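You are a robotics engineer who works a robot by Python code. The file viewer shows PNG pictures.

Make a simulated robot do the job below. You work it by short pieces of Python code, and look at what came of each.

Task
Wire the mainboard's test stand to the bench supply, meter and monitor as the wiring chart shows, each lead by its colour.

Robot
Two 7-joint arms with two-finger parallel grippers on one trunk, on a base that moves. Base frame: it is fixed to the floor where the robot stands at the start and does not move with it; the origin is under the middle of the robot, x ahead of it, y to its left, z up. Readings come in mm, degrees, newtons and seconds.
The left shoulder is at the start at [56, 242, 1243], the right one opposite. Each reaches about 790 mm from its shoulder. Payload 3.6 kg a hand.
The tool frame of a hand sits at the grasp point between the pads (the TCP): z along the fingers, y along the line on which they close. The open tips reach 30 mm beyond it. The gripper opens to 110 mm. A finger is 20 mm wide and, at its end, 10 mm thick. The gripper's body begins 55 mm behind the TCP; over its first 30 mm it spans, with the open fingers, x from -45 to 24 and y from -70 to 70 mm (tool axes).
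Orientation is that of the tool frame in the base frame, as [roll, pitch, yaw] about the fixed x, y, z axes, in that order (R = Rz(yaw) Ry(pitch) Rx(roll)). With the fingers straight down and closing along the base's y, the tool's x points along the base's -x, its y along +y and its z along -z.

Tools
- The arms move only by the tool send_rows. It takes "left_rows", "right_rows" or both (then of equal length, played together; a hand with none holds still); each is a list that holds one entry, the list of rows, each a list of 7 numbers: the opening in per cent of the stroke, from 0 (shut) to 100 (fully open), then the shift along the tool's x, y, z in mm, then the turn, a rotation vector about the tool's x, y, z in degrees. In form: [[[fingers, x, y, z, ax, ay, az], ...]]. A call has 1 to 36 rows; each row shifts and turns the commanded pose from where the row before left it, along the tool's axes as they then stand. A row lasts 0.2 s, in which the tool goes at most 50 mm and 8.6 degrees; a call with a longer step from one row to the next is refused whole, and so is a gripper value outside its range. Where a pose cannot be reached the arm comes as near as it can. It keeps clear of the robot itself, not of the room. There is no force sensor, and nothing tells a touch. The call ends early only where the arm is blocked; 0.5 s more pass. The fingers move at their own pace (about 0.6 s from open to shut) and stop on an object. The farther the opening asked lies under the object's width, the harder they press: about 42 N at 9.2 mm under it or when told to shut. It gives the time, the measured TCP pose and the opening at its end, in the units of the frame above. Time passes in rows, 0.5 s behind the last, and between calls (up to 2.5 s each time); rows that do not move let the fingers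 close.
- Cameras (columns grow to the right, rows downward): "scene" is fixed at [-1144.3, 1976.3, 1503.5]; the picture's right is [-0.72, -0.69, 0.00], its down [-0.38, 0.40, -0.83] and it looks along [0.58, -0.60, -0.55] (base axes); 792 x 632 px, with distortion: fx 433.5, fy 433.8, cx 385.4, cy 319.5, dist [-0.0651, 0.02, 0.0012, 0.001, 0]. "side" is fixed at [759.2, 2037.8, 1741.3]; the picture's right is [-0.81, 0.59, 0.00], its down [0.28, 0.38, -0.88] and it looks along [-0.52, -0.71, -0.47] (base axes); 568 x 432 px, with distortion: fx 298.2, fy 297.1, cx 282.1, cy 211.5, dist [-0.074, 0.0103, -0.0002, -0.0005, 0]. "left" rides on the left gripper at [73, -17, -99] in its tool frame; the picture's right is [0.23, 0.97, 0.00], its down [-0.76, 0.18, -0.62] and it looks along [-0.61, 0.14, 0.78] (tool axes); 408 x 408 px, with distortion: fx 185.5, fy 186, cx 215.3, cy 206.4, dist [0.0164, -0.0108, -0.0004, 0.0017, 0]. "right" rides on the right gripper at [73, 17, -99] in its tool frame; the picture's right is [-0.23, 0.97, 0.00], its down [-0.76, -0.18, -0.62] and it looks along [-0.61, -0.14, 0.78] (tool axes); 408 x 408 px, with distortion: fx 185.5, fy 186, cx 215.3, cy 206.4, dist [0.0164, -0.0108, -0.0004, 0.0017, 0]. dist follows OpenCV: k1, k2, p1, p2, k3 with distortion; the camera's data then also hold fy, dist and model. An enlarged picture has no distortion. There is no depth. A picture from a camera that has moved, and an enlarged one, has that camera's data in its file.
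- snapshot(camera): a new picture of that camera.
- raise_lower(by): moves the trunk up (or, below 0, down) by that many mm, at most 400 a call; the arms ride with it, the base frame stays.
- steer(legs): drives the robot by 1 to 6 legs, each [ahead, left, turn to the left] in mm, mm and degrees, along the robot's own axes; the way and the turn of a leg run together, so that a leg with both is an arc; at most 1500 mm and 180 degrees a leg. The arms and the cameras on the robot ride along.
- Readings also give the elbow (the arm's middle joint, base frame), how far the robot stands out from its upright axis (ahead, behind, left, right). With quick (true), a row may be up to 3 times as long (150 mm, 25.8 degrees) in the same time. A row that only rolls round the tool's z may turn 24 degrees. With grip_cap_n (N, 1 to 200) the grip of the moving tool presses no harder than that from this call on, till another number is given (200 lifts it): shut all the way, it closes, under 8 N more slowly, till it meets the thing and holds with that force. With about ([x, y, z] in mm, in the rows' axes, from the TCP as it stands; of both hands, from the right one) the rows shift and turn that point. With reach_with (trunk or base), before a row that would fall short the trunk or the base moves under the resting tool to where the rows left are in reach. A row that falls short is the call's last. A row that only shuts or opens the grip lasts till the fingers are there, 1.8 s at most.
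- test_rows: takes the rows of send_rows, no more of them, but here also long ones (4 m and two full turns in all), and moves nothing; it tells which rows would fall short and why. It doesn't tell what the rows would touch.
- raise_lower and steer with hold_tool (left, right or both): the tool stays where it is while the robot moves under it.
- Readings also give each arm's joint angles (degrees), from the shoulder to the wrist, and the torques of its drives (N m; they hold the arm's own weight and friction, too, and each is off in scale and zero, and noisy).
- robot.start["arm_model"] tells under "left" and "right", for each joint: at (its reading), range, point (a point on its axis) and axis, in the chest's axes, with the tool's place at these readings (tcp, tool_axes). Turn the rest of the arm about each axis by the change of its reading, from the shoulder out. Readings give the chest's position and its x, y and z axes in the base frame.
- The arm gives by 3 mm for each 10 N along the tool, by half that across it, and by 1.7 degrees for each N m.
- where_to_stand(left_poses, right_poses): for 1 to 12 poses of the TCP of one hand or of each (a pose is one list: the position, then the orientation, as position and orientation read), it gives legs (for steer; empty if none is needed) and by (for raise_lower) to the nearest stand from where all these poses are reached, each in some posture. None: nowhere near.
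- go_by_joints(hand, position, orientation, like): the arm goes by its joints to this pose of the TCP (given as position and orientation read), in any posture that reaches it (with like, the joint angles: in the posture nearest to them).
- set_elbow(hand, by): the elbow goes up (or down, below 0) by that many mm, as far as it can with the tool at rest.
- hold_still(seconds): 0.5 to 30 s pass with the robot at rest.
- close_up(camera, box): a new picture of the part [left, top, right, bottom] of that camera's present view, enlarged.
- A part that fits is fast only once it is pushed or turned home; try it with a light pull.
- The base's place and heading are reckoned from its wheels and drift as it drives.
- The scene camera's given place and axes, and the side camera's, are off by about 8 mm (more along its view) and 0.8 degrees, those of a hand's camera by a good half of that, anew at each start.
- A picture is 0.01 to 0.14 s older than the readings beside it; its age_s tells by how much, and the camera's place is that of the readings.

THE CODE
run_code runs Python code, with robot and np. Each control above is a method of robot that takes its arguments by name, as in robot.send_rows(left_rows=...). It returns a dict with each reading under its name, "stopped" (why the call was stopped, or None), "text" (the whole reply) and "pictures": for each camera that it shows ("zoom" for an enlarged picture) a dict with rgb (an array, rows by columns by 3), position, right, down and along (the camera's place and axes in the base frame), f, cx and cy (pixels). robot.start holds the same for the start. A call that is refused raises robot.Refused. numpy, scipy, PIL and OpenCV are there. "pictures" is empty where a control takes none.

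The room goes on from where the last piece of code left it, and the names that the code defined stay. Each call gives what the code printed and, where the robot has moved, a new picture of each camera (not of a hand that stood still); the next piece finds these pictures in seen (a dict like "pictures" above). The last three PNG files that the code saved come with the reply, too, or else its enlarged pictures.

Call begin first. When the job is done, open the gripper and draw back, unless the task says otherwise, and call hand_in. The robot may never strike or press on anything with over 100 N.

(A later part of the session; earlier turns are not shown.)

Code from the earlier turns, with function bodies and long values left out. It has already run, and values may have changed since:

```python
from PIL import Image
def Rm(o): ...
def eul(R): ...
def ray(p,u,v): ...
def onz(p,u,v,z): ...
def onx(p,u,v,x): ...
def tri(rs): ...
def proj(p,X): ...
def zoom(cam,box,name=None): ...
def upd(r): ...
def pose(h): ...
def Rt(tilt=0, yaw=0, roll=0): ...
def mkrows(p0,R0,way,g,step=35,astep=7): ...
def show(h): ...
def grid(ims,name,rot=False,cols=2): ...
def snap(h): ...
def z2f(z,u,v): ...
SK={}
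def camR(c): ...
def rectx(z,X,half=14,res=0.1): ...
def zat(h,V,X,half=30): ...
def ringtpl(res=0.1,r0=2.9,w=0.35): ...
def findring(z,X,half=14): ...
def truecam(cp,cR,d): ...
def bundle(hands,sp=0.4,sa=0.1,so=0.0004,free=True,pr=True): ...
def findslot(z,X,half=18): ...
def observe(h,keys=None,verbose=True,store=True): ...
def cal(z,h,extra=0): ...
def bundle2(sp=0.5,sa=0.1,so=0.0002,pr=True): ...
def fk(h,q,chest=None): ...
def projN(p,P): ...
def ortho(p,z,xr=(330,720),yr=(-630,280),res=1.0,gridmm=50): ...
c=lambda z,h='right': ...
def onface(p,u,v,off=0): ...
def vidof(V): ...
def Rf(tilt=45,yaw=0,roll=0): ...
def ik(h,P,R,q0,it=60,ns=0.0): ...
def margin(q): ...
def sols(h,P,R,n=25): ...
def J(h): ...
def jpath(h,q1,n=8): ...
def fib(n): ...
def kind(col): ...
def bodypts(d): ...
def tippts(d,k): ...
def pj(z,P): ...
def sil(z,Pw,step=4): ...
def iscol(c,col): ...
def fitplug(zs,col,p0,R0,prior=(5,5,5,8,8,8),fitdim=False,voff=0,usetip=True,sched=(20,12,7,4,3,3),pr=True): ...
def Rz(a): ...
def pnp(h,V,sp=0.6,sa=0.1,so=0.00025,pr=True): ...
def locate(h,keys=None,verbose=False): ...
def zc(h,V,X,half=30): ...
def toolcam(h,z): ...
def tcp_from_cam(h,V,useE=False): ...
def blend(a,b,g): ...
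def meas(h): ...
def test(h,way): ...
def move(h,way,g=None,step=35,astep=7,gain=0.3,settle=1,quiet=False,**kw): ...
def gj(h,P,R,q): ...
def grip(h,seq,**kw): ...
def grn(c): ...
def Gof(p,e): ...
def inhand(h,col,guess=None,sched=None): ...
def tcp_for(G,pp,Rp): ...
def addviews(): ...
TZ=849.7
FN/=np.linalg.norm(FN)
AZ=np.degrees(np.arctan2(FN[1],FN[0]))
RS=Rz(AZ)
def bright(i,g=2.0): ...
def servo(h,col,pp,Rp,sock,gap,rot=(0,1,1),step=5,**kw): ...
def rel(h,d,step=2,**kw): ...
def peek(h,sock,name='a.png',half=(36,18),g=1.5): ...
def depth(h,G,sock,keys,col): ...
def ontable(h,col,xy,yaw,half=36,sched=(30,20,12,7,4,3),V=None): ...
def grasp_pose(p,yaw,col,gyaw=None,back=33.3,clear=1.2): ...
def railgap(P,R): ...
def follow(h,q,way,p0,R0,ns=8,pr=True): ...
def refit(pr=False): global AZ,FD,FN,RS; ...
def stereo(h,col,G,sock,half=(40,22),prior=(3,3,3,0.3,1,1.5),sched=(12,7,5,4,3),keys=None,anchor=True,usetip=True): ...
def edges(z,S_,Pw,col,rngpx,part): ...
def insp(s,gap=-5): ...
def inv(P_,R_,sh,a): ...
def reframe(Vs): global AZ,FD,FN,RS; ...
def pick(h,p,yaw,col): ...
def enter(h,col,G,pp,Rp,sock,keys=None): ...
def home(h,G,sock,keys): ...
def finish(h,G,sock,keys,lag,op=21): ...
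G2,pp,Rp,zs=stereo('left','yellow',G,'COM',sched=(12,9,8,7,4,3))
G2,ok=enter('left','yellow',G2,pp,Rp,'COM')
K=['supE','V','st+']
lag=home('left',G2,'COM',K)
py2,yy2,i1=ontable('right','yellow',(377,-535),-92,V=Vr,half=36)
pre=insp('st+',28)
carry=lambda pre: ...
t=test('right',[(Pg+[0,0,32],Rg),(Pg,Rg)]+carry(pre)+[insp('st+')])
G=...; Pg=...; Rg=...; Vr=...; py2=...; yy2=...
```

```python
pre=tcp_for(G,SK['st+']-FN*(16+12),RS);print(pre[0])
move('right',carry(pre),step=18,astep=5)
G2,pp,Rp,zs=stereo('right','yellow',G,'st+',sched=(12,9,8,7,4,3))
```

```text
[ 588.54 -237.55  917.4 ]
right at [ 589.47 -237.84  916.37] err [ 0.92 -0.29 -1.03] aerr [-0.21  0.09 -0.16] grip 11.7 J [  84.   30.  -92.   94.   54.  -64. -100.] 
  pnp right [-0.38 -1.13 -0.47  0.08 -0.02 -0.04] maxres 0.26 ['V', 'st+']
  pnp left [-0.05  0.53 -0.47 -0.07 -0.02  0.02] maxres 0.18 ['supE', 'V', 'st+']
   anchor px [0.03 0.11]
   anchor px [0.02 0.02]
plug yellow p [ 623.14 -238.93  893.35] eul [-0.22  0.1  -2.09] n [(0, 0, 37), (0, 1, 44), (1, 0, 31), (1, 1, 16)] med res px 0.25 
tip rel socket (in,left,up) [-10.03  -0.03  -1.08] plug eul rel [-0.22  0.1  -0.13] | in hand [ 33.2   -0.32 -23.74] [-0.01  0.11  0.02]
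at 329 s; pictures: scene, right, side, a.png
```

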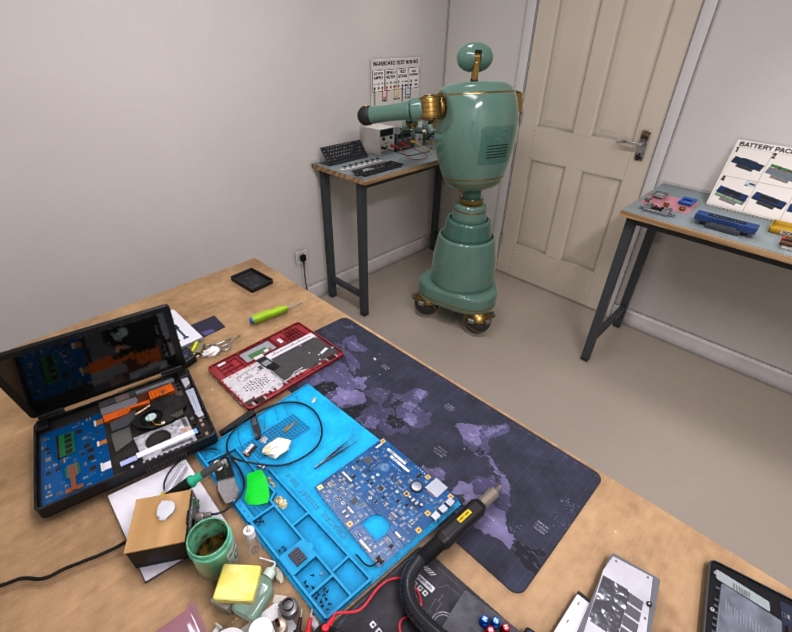

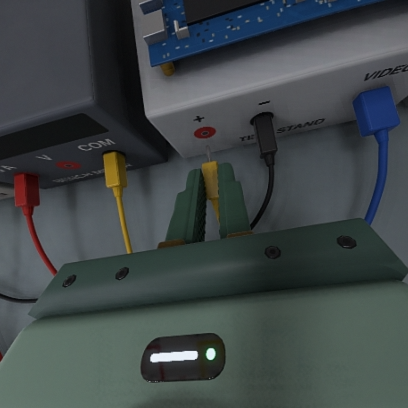

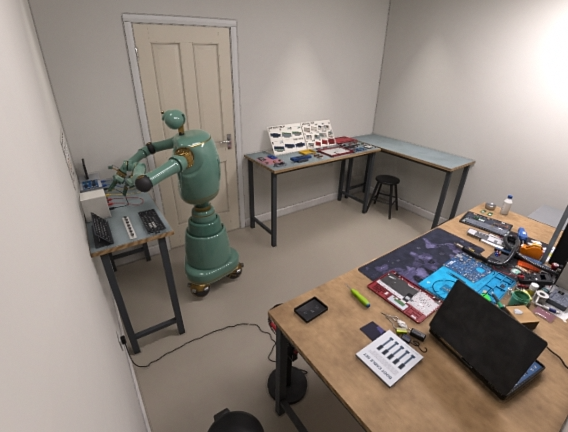

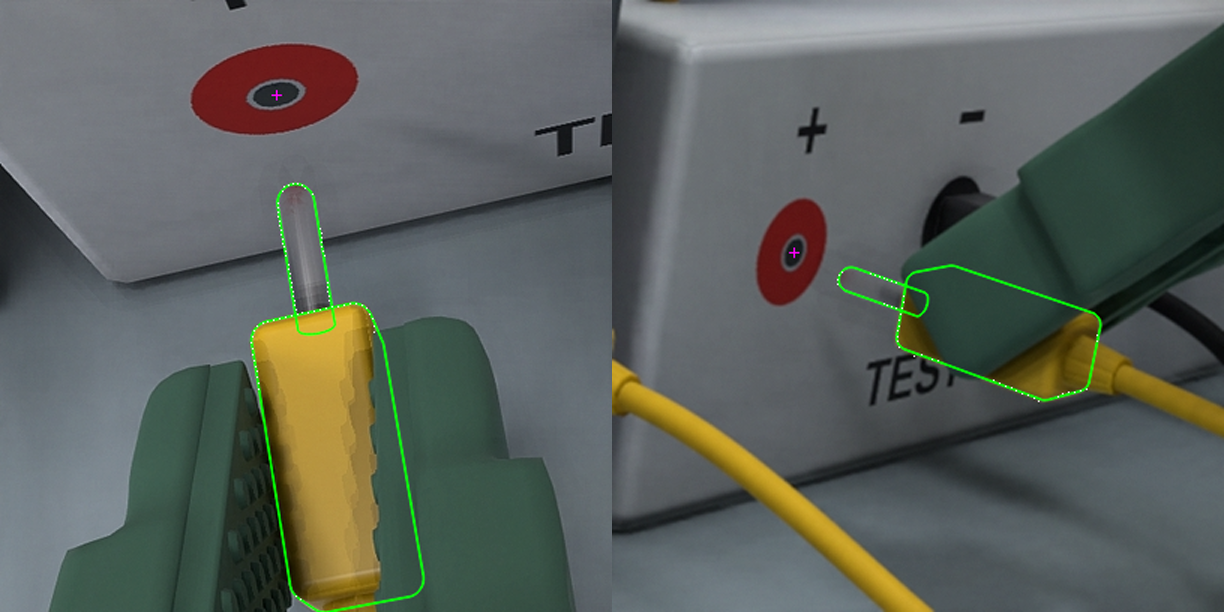

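```python
G2,ok=enter('right','yellow',G2,pp,Rp,'st+')
```

```text
right at [ 591.71 -237.25  918.56] err [-0.6   0.55  0.45] aerr [-0.09  0.12 -0.17] grip 11.7 J [  84.   29.  -92.   93.   54.  -63. -100.] 
  pnp right [ 0.01 -1.81  0.01  0.08  0.04 -0.03] maxres 0.27 ['V', 'st+']
  pnp left [-0.09  0.51 -0.46 -0.07 -0.02  0.02] maxres 0.24 ['supE', 'V', 'st+']
   anchor px [0.05 0.12]
   anchor px [-0.    0.01]
plug yellow p [ 626.28 -238.97  894.74] eul [-0.28  0.1  -2.34] n [(0, 0, 36), (0, 1, 38), (1, 0, 32), (1, 1, 19)] med res px 0.32 
tip rel socket (in,left,up) [-6.89 -0.04  0.31] plug eul rel [-0.28  0.1  -0.38] | in hand [ 33.24  -0.33 -23.89] [-0.06  0.13 -0.21]
right at [ 595.77 -237.52  918.14] err [-0.96  0.23  0.21] aerr [-0.09  0.06 -0.14] grip 11.7 J [  84.   29.  -92.   92.   54.  -63. -101.] 
right at [ 604.36 -237.44  917.94] err [-0.37  0.58  0.02] aerr [-0.15  0.08 -0.22] grip 11.7 J [  84.   28.  -92.   90.   55.  -62. -102.]
at 332 s; pictures: scene, right, side, a.png, b.png
```

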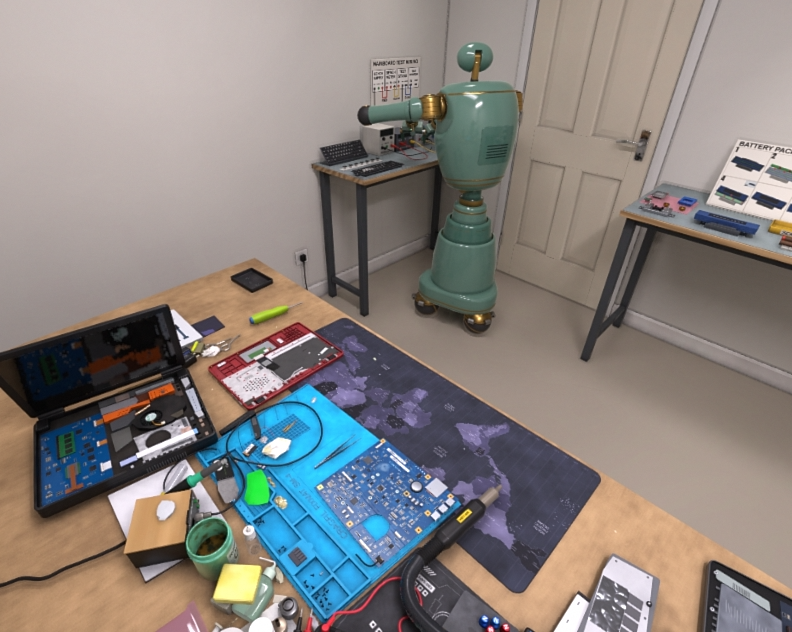

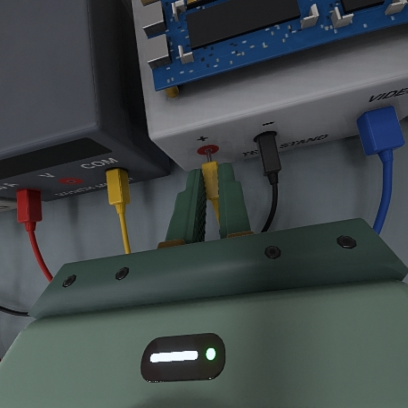

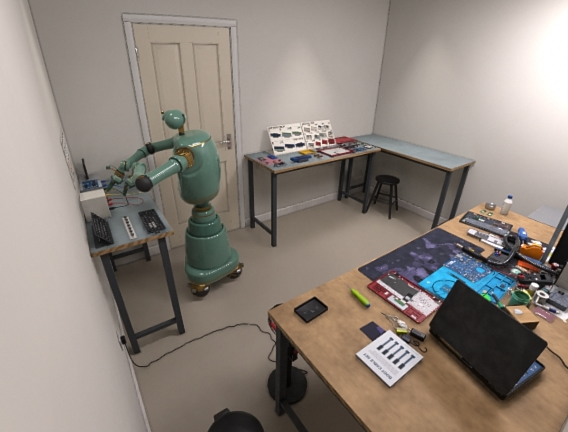

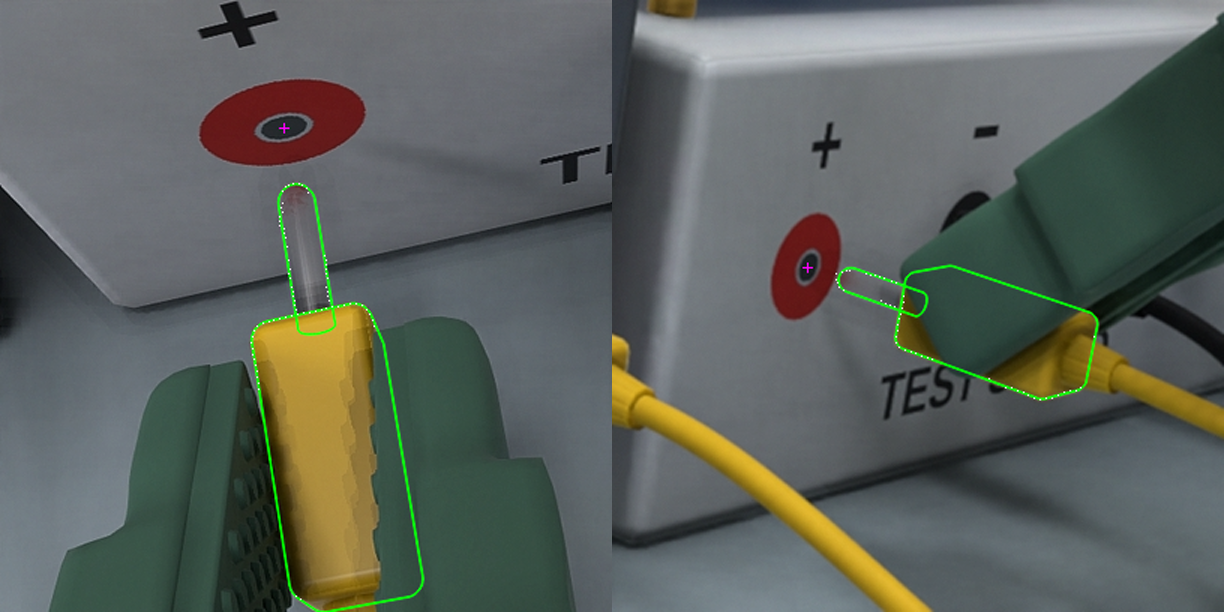

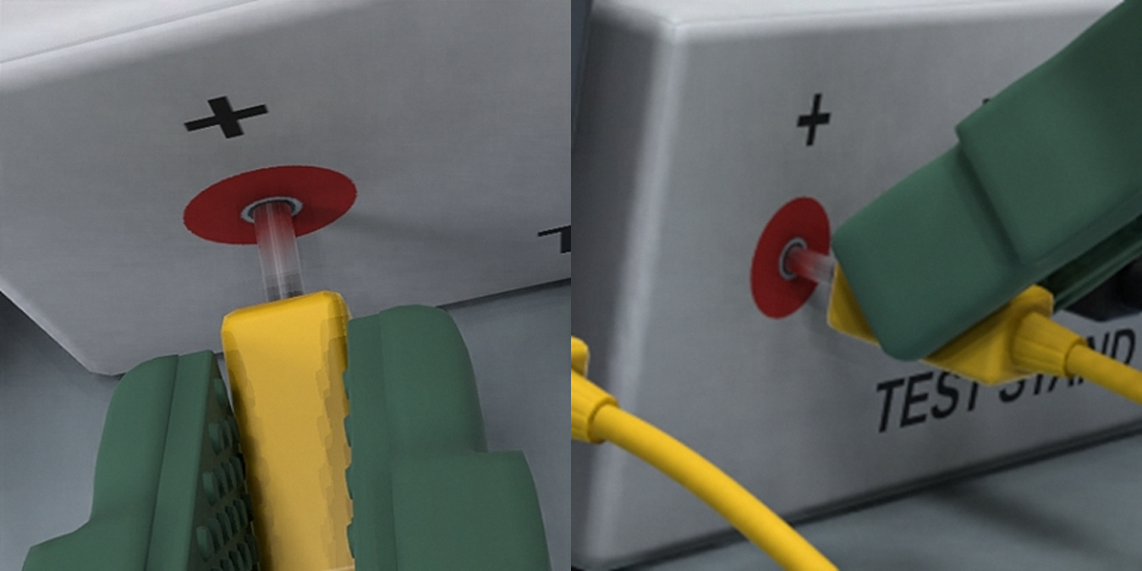

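```python
K=['supE','V','OUT']
lag=home('right',G2,'st+',K);print(lag)
G3,pp,Rp,zs=stereo('right','yellow',G2,'st+',sched=(5,4,3),keys=K,usetip=False,prior=(1,1,1,.3,.5,.5))
```

```text
right at [ 615.5  -238.62  918.44] err [-3.21 -0.12  0.51] aerr [-0.17  0.35 -0.14] grip 11.7 J [  85.   26.  -92.   86.   56.  -60. -105.] 
  pnp right [-0.09 -0.76 -0.11  0.06 -0.01  0.04] maxres 0.13 ['V']
   body front rel socket [ 0.02  0.34 -0.03]
right at [ 615.81 -238.64  918.52] err [-4.2  -0.09  0.59] aerr [-0.18  0.4  -0.13] grip 11.7 J [  85.   26.  -92.   86.   56.  -60. -105.] 
  pnp right [-0.1  -0.76 -0.12  0.06 -0.02  0.04] maxres 0.13 ['V']
   body front rel socket [ 0.31  0.34 -0.  ]
4.197720659569057
  pnp right [-0.1  -0.76 -0.12  0.06 -0.02  0.04] maxres 0.13 ['V']
  pnp left [ 0.34  0.23 -0.29  0.02  0.05  0.06] maxres 0.2 ['supE', 'V']
plug yellow p [ 649.34 -239.53  894.76] eul [-0.33  0.72 -2.04] n [(0, 0, 28), (1, 0, 23)] med res px 0.36 
tip rel socket (in,left,up) [16.18  0.27  0.16] plug eul rel [-0.33  0.72 -0.07] | in hand [ 33.1   -0.38 -23.53] [-0.06  0.32  0.05]
at 335 s; pictures: scene, right, side, a.png
```

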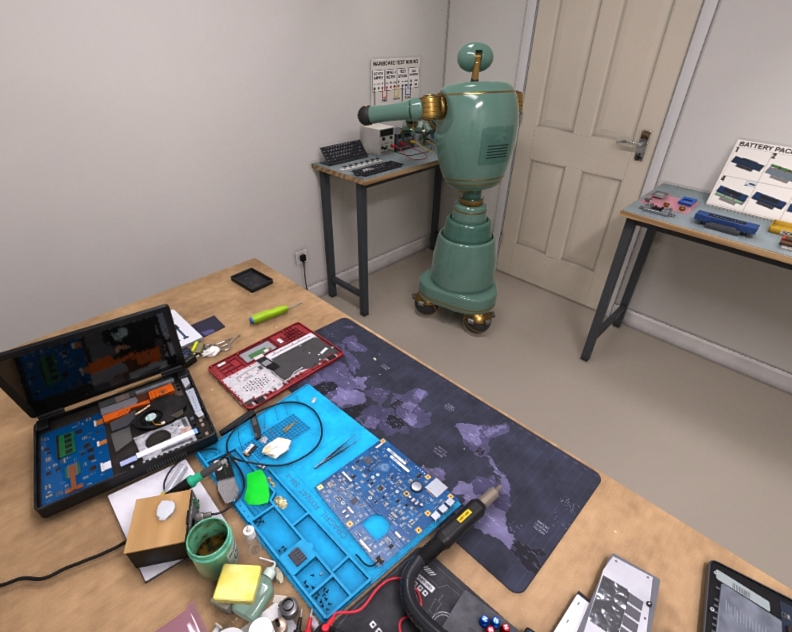

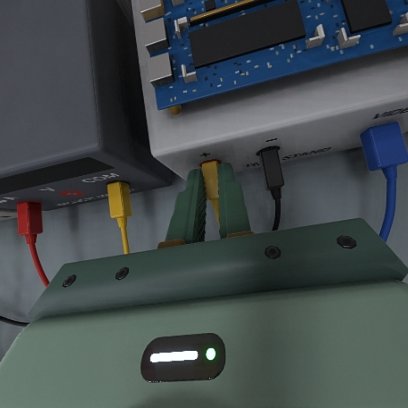

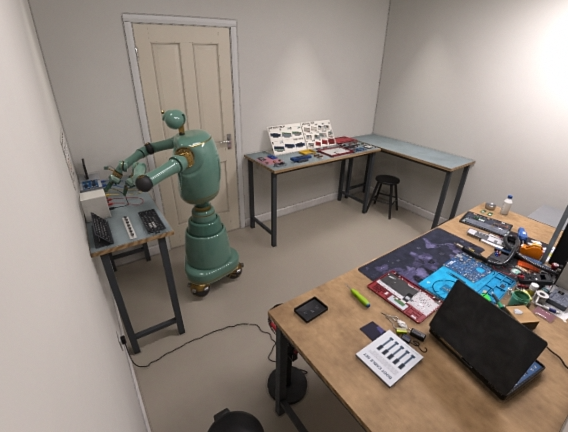

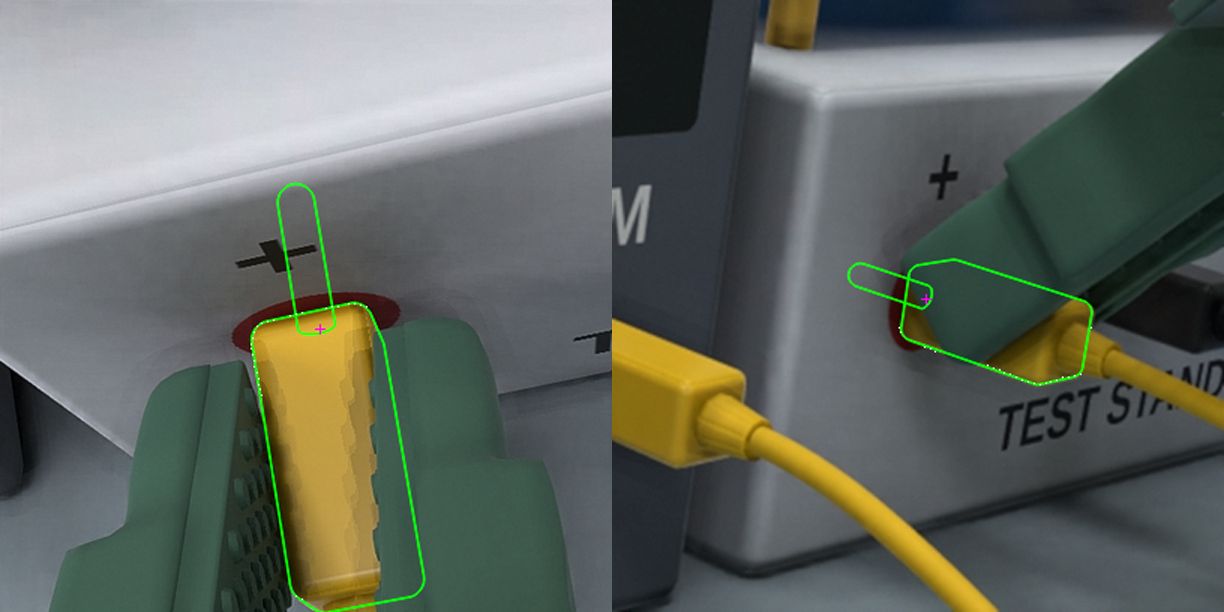

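```python
rel('right',[0.8,0,0],step=0.8);depth('right',G2,'st+',K,None)
finish('right',G2,'st+',K,lag+0.8)
SKR=['supE','V','OUT']
PL={'sup-':'black','sup+':'red','10A':'red','COM':'yellow','st+':'yellow','st-':'black','VID':'blue','IN':'blue'}
def inspect(h,names):
    V=locate(h);ims=[]
    for s in names:
        z=zc(h,V,SK[s]-FN*12,26)
        p,R,_,im=fitplug([z],PL[s],SK[s],RS,prior=(3,1,0.05,1,0.5,2),sched=(10,7,4,3),usetip=False,pr=False)
        print(s,PL[s],'front rel socket',RS.T@(p-SK[s]),eul(RS.T@R));ims.append(bright(z['rgb'],1.5))
    return ims
move('right',[([600,-250,975],Rf(45,AZ)),([610,-400,985],Rf(45,AZ))])
I1=inspect('right',['st-','VID','IN'])
move('right',[([615,-190,985],Rf(45,AZ))])
I2=inspect('right',['10A','COM','st+'])
grid(I2+I1,'a.png',cols=3)
```

```text
right at [ 615.76 -239.2   919.16] err [-5.06 -0.63  1.24] aerr [-0.2   0.52 -0.13] grip 11.7 J [  85.   26.  -92.   86.   57.  -60. -105.] 
  pnp right [-0.13 -0.47 -0.12  0.04 -0.02  0.03] maxres 0.09 ['V']
   body front rel socket [-0.11 -0.74  1.11]
right at [ 615.45 -238.36  918.36] err [0.33 0.02 0.43] aerr [-0.15  0.08 -0.13] grip 11.7 J [  84.   26.  -92.   87.   56.  -60. -104.] 
  pnp right [ 0.24 -0.91  0.14  0.06  0.03  0.05] maxres 0.15 ['V']
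   body front rel socket [ 0.1   0.36 -0.11]
right grip 22.7 [616.7, -239.4, 918.3]
right at [ 596.87 -238.46  939.77] err [ 0.64 -0.73 -0.16] aerr [-0.02 -0.1   0.21] grip 22.7 J [  86.   30.  -92.   94.   58.  -64. -102.] 
right at [ 610.2  -399.81  983.65] err [ 0.2   0.19 -1.35] aerr [-0.02 -0.05  0.09] grip 22.7 J [  91.   41.  -90.   79.   79.  -50. -138.] 
st- black front rel socket [-0.1  -0.36  0.  ] [3.85 1.61 1.35]
VID blue front rel socket [-0.52 -0.44 -0.  ] [-0.03  0.01 -0.25]
IN blue front rel socket [-0.49  0.22  0.  ] [ 0.37  0.14 -0.24]
right at [ 614.65 -189.63  984.79] err [-0.35  0.37 -0.21] aerr [-0.09 -0.04  0.03] grip 22.7 J [ 92.  22. -92.  92.  64. -71. -97.] 
10A red front rel socket [ 1.52 -0.55  0.  ] [-0.01 -0.26  0.22]
COM yellow front rel socket [ 0.31 -0.52 -0.  ] [-0.03  0.    0.05]
st+ yellow front rel socket [ 0.32 -0.17  0.  ] [0.95 0.12 0.12]
at 345 s; pictures: scene, right, side, b.png, a.png
```

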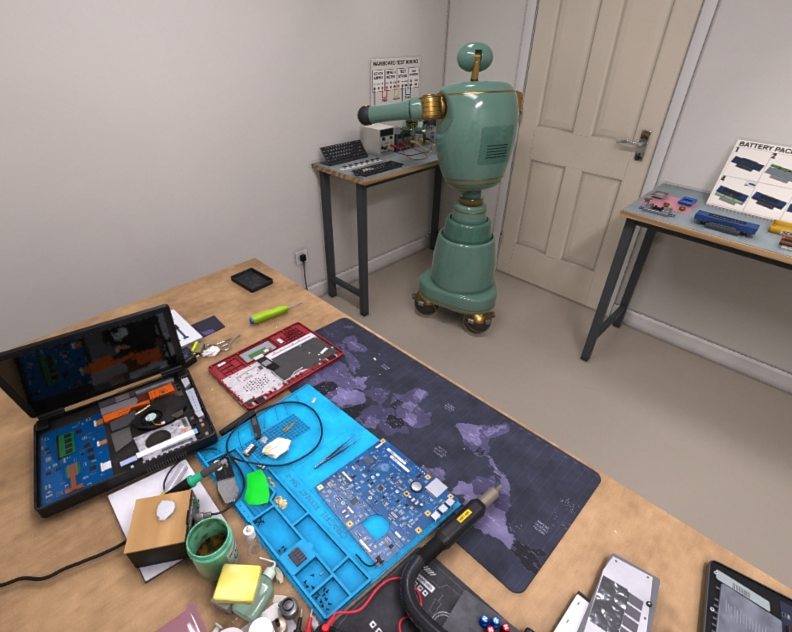

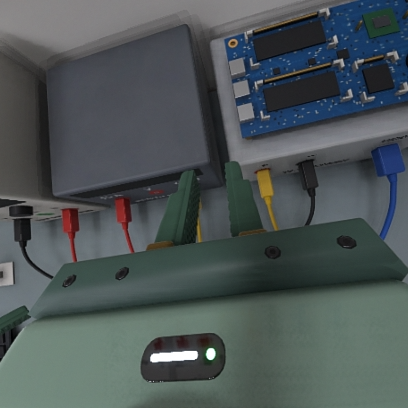

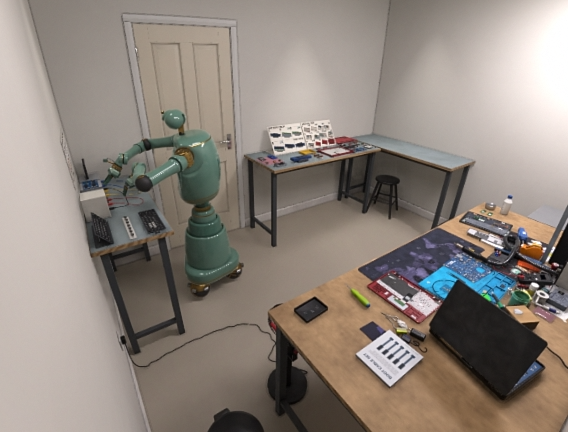

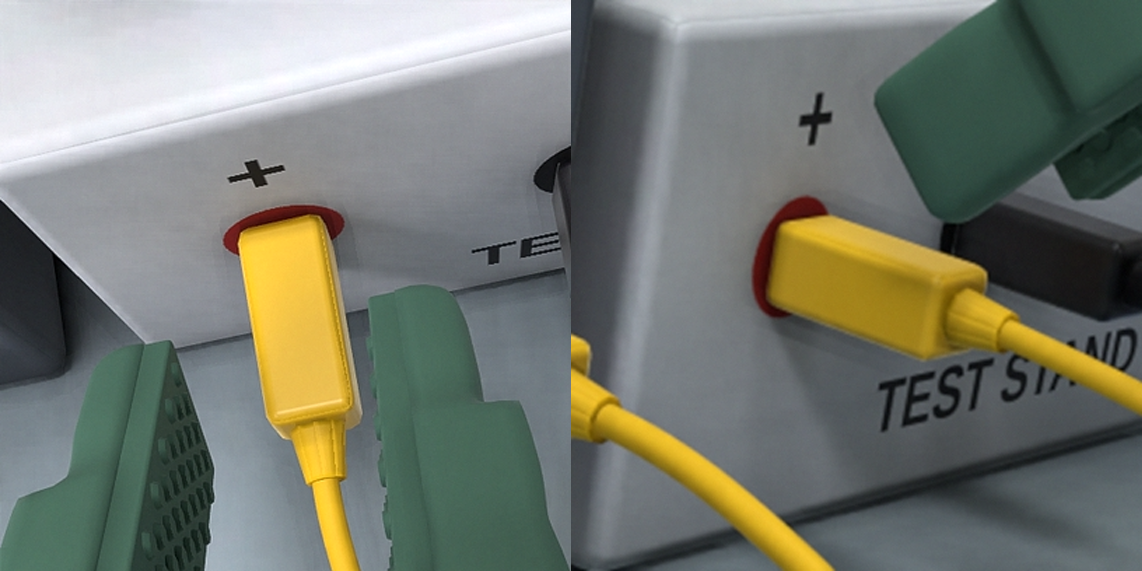

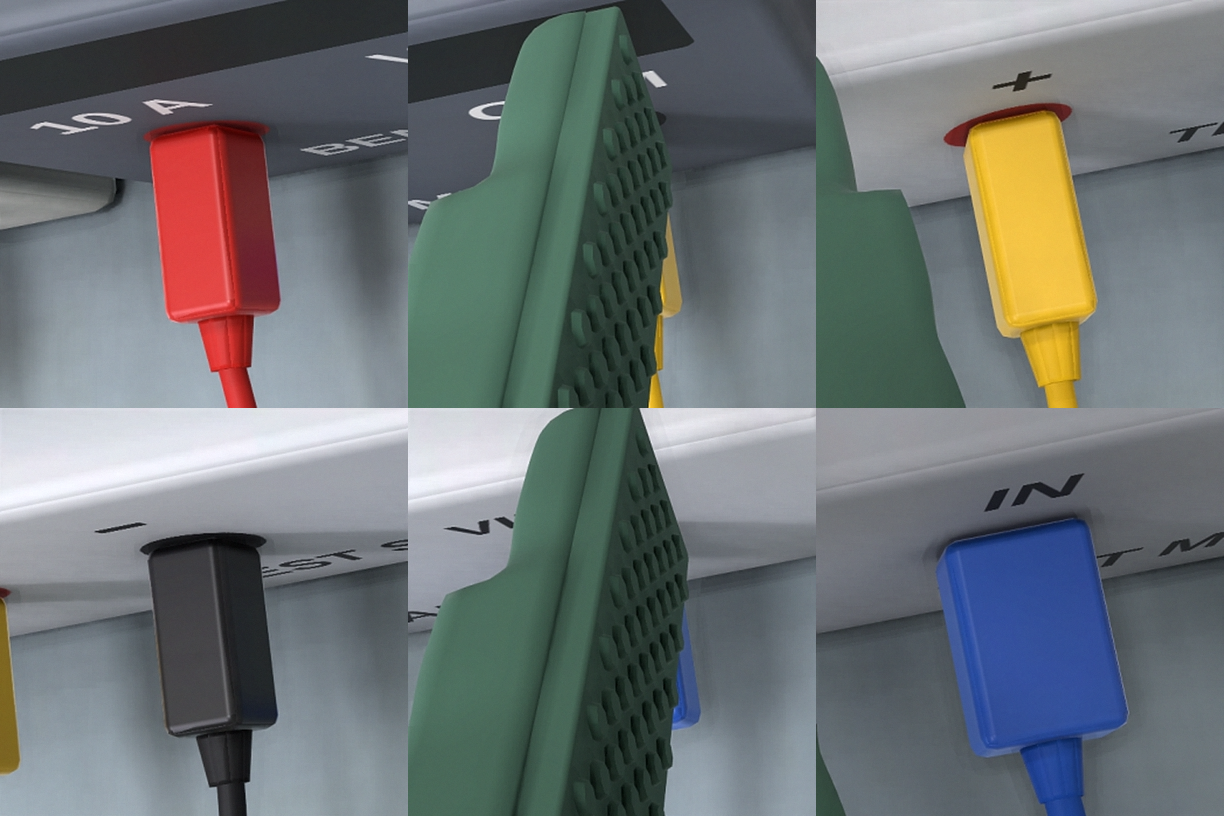

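```python
move('right',[([605,-175,990],Rf(45,AZ))],g=100)
I3=inspect('right',['sup-','sup+','COM','VID'])
grid(I3,'a.png',cols=4)
way=[([520,-250,1060],Rf(40,-10)),([430,-300,1120],Rf(30,-20))]
print(test('right',way));move('right',way)
way=[([460,30,1060],Rt(25,-30)),([440,-20,1130],Rt(15,-10))]
print(test('left',way));move('left',way)
upd(robot.hold_still(seconds=3))
zoom('scene',[340,50,470,190],'b.png')
Vl=snap('left')
Image.fromarray(bright(zoom('left',[0,20,330,270])['rgb'][::-1,::-1],1.3)).resize((816,816)).save('c.png')
```

```text
right at [ 603.73 -174.7   991.04] err [-1.27  0.3   1.04] aerr [-0.06 -0.08  0.02] grip 109.6 J [ 93.  22. -92.  94.  64. -74. -93.] 
  pnp right [-0.53  0.18 -0.1  -0.02 -0.06 -0.01] maxres 0.11 ['V']
sup- black front rel socket [0.99 1.22 0.01] [ 0.65 -0.12 -0.02]
sup+ red front rel socket [1.42 0.7  0.  ] [-0.14 -0.41  0.02]
COM yellow front rel socket [-0.25 -0.27  0.  ] [-1.74  0.02 -0.01]
VID blue front rel socket [ 0.34 -1.13  0.01] [-0.08  0.39 -0.33]
every row is in reach
right at [ 430.14 -299.44 1120.56] err [0.14 0.56 0.56] aerr [-0.   -0.24  0.01] grip 109.6 J [ 117.   50.  -90.  122.  111. -103.  -76.] 
every row is in reach
left at [ 438.89  -20.49 1130.77] err [-1.11 -0.49  0.77] aerr [-0.01 -0.2   0.04] grip 109.9 J [ 128.   25.  -94.  118.  137. -108.  137.]
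at 353 s; pictures: scene, right, left, side, a.png, b.png, c.png
```

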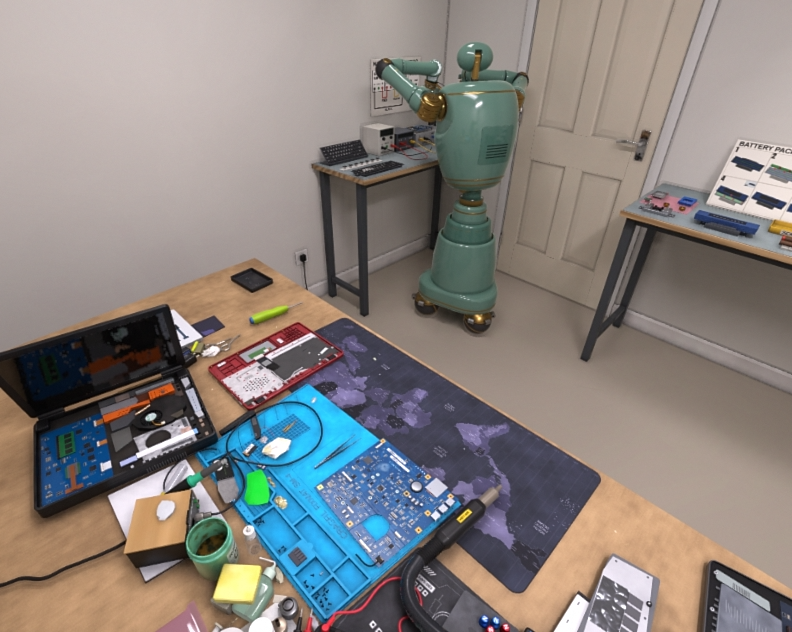

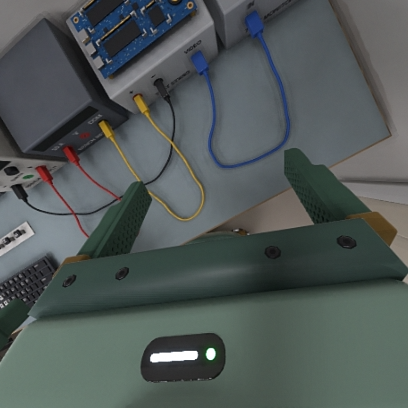

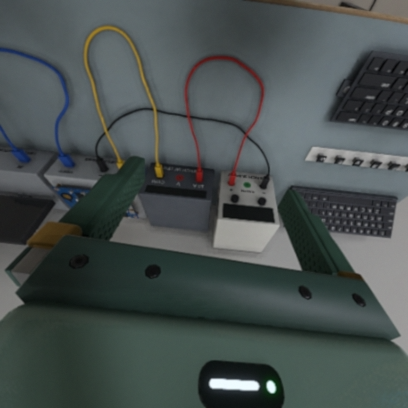

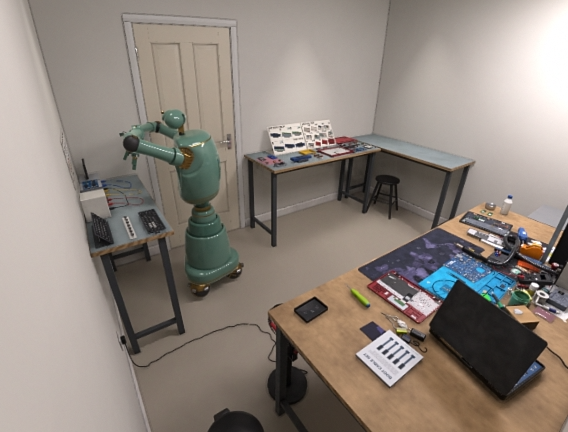

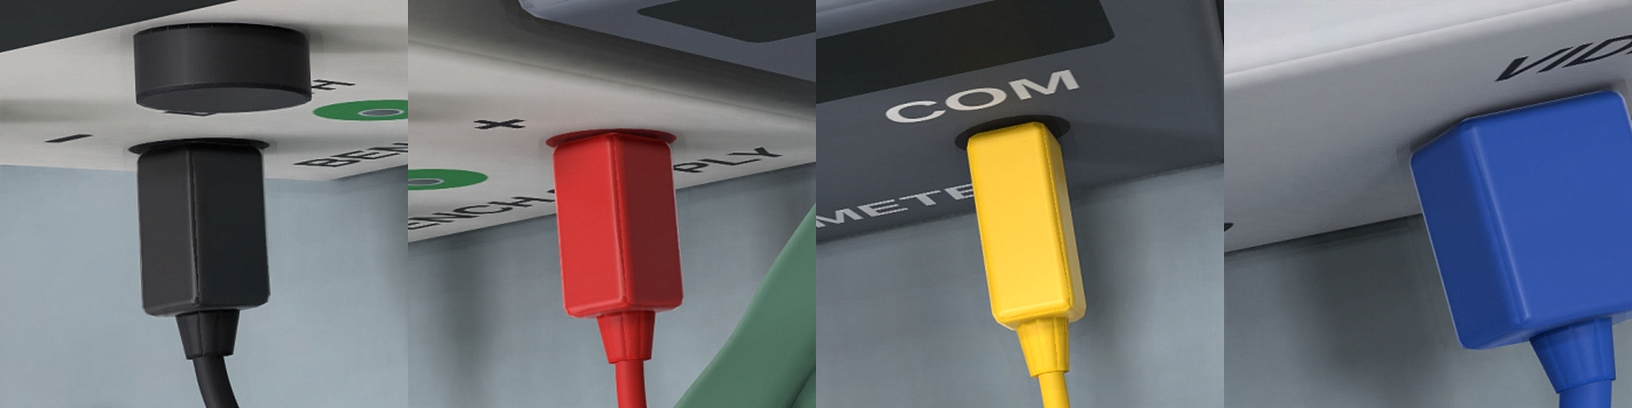

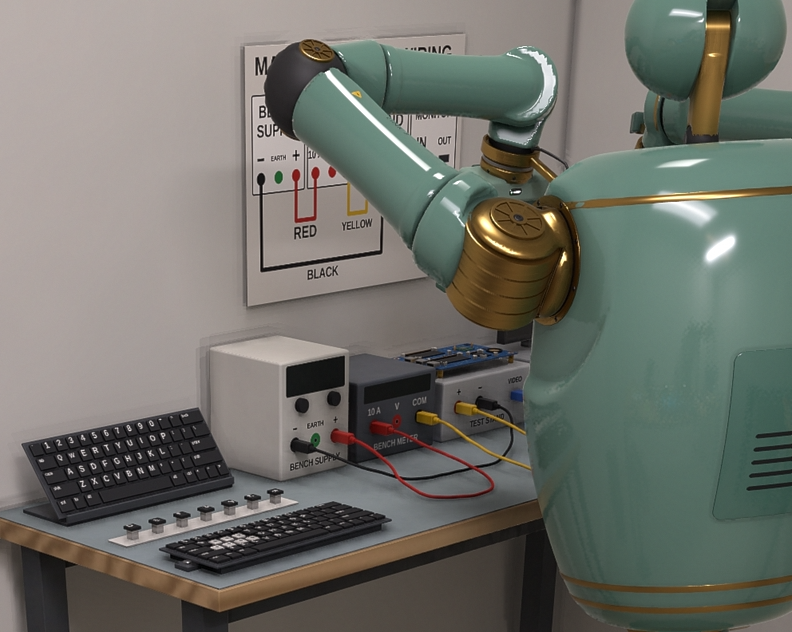

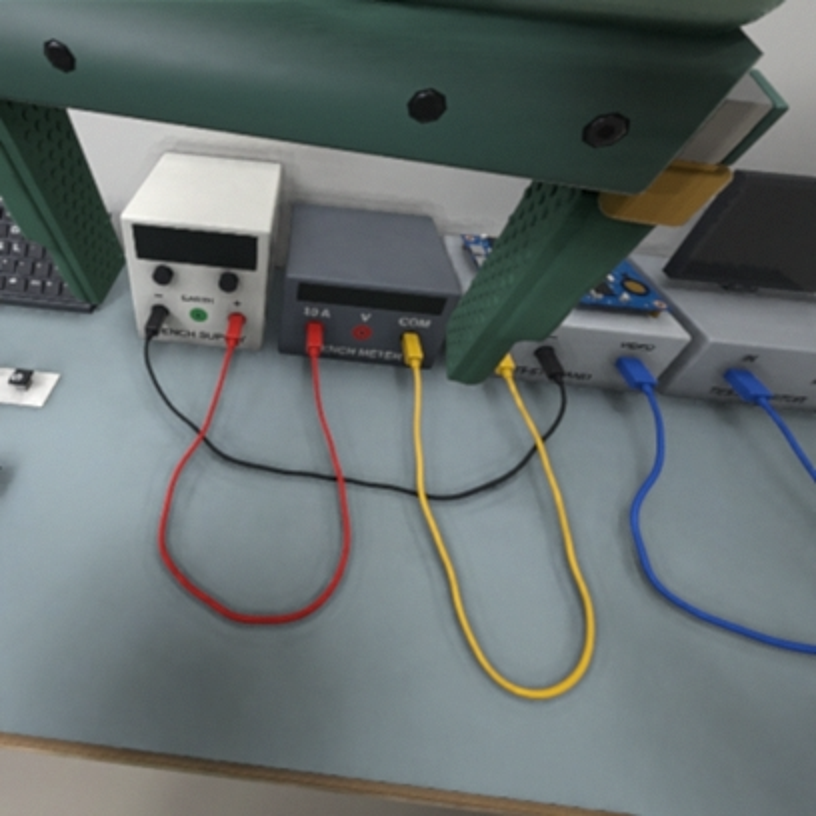

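Request:
hand_in()

```text
Handed in.
```

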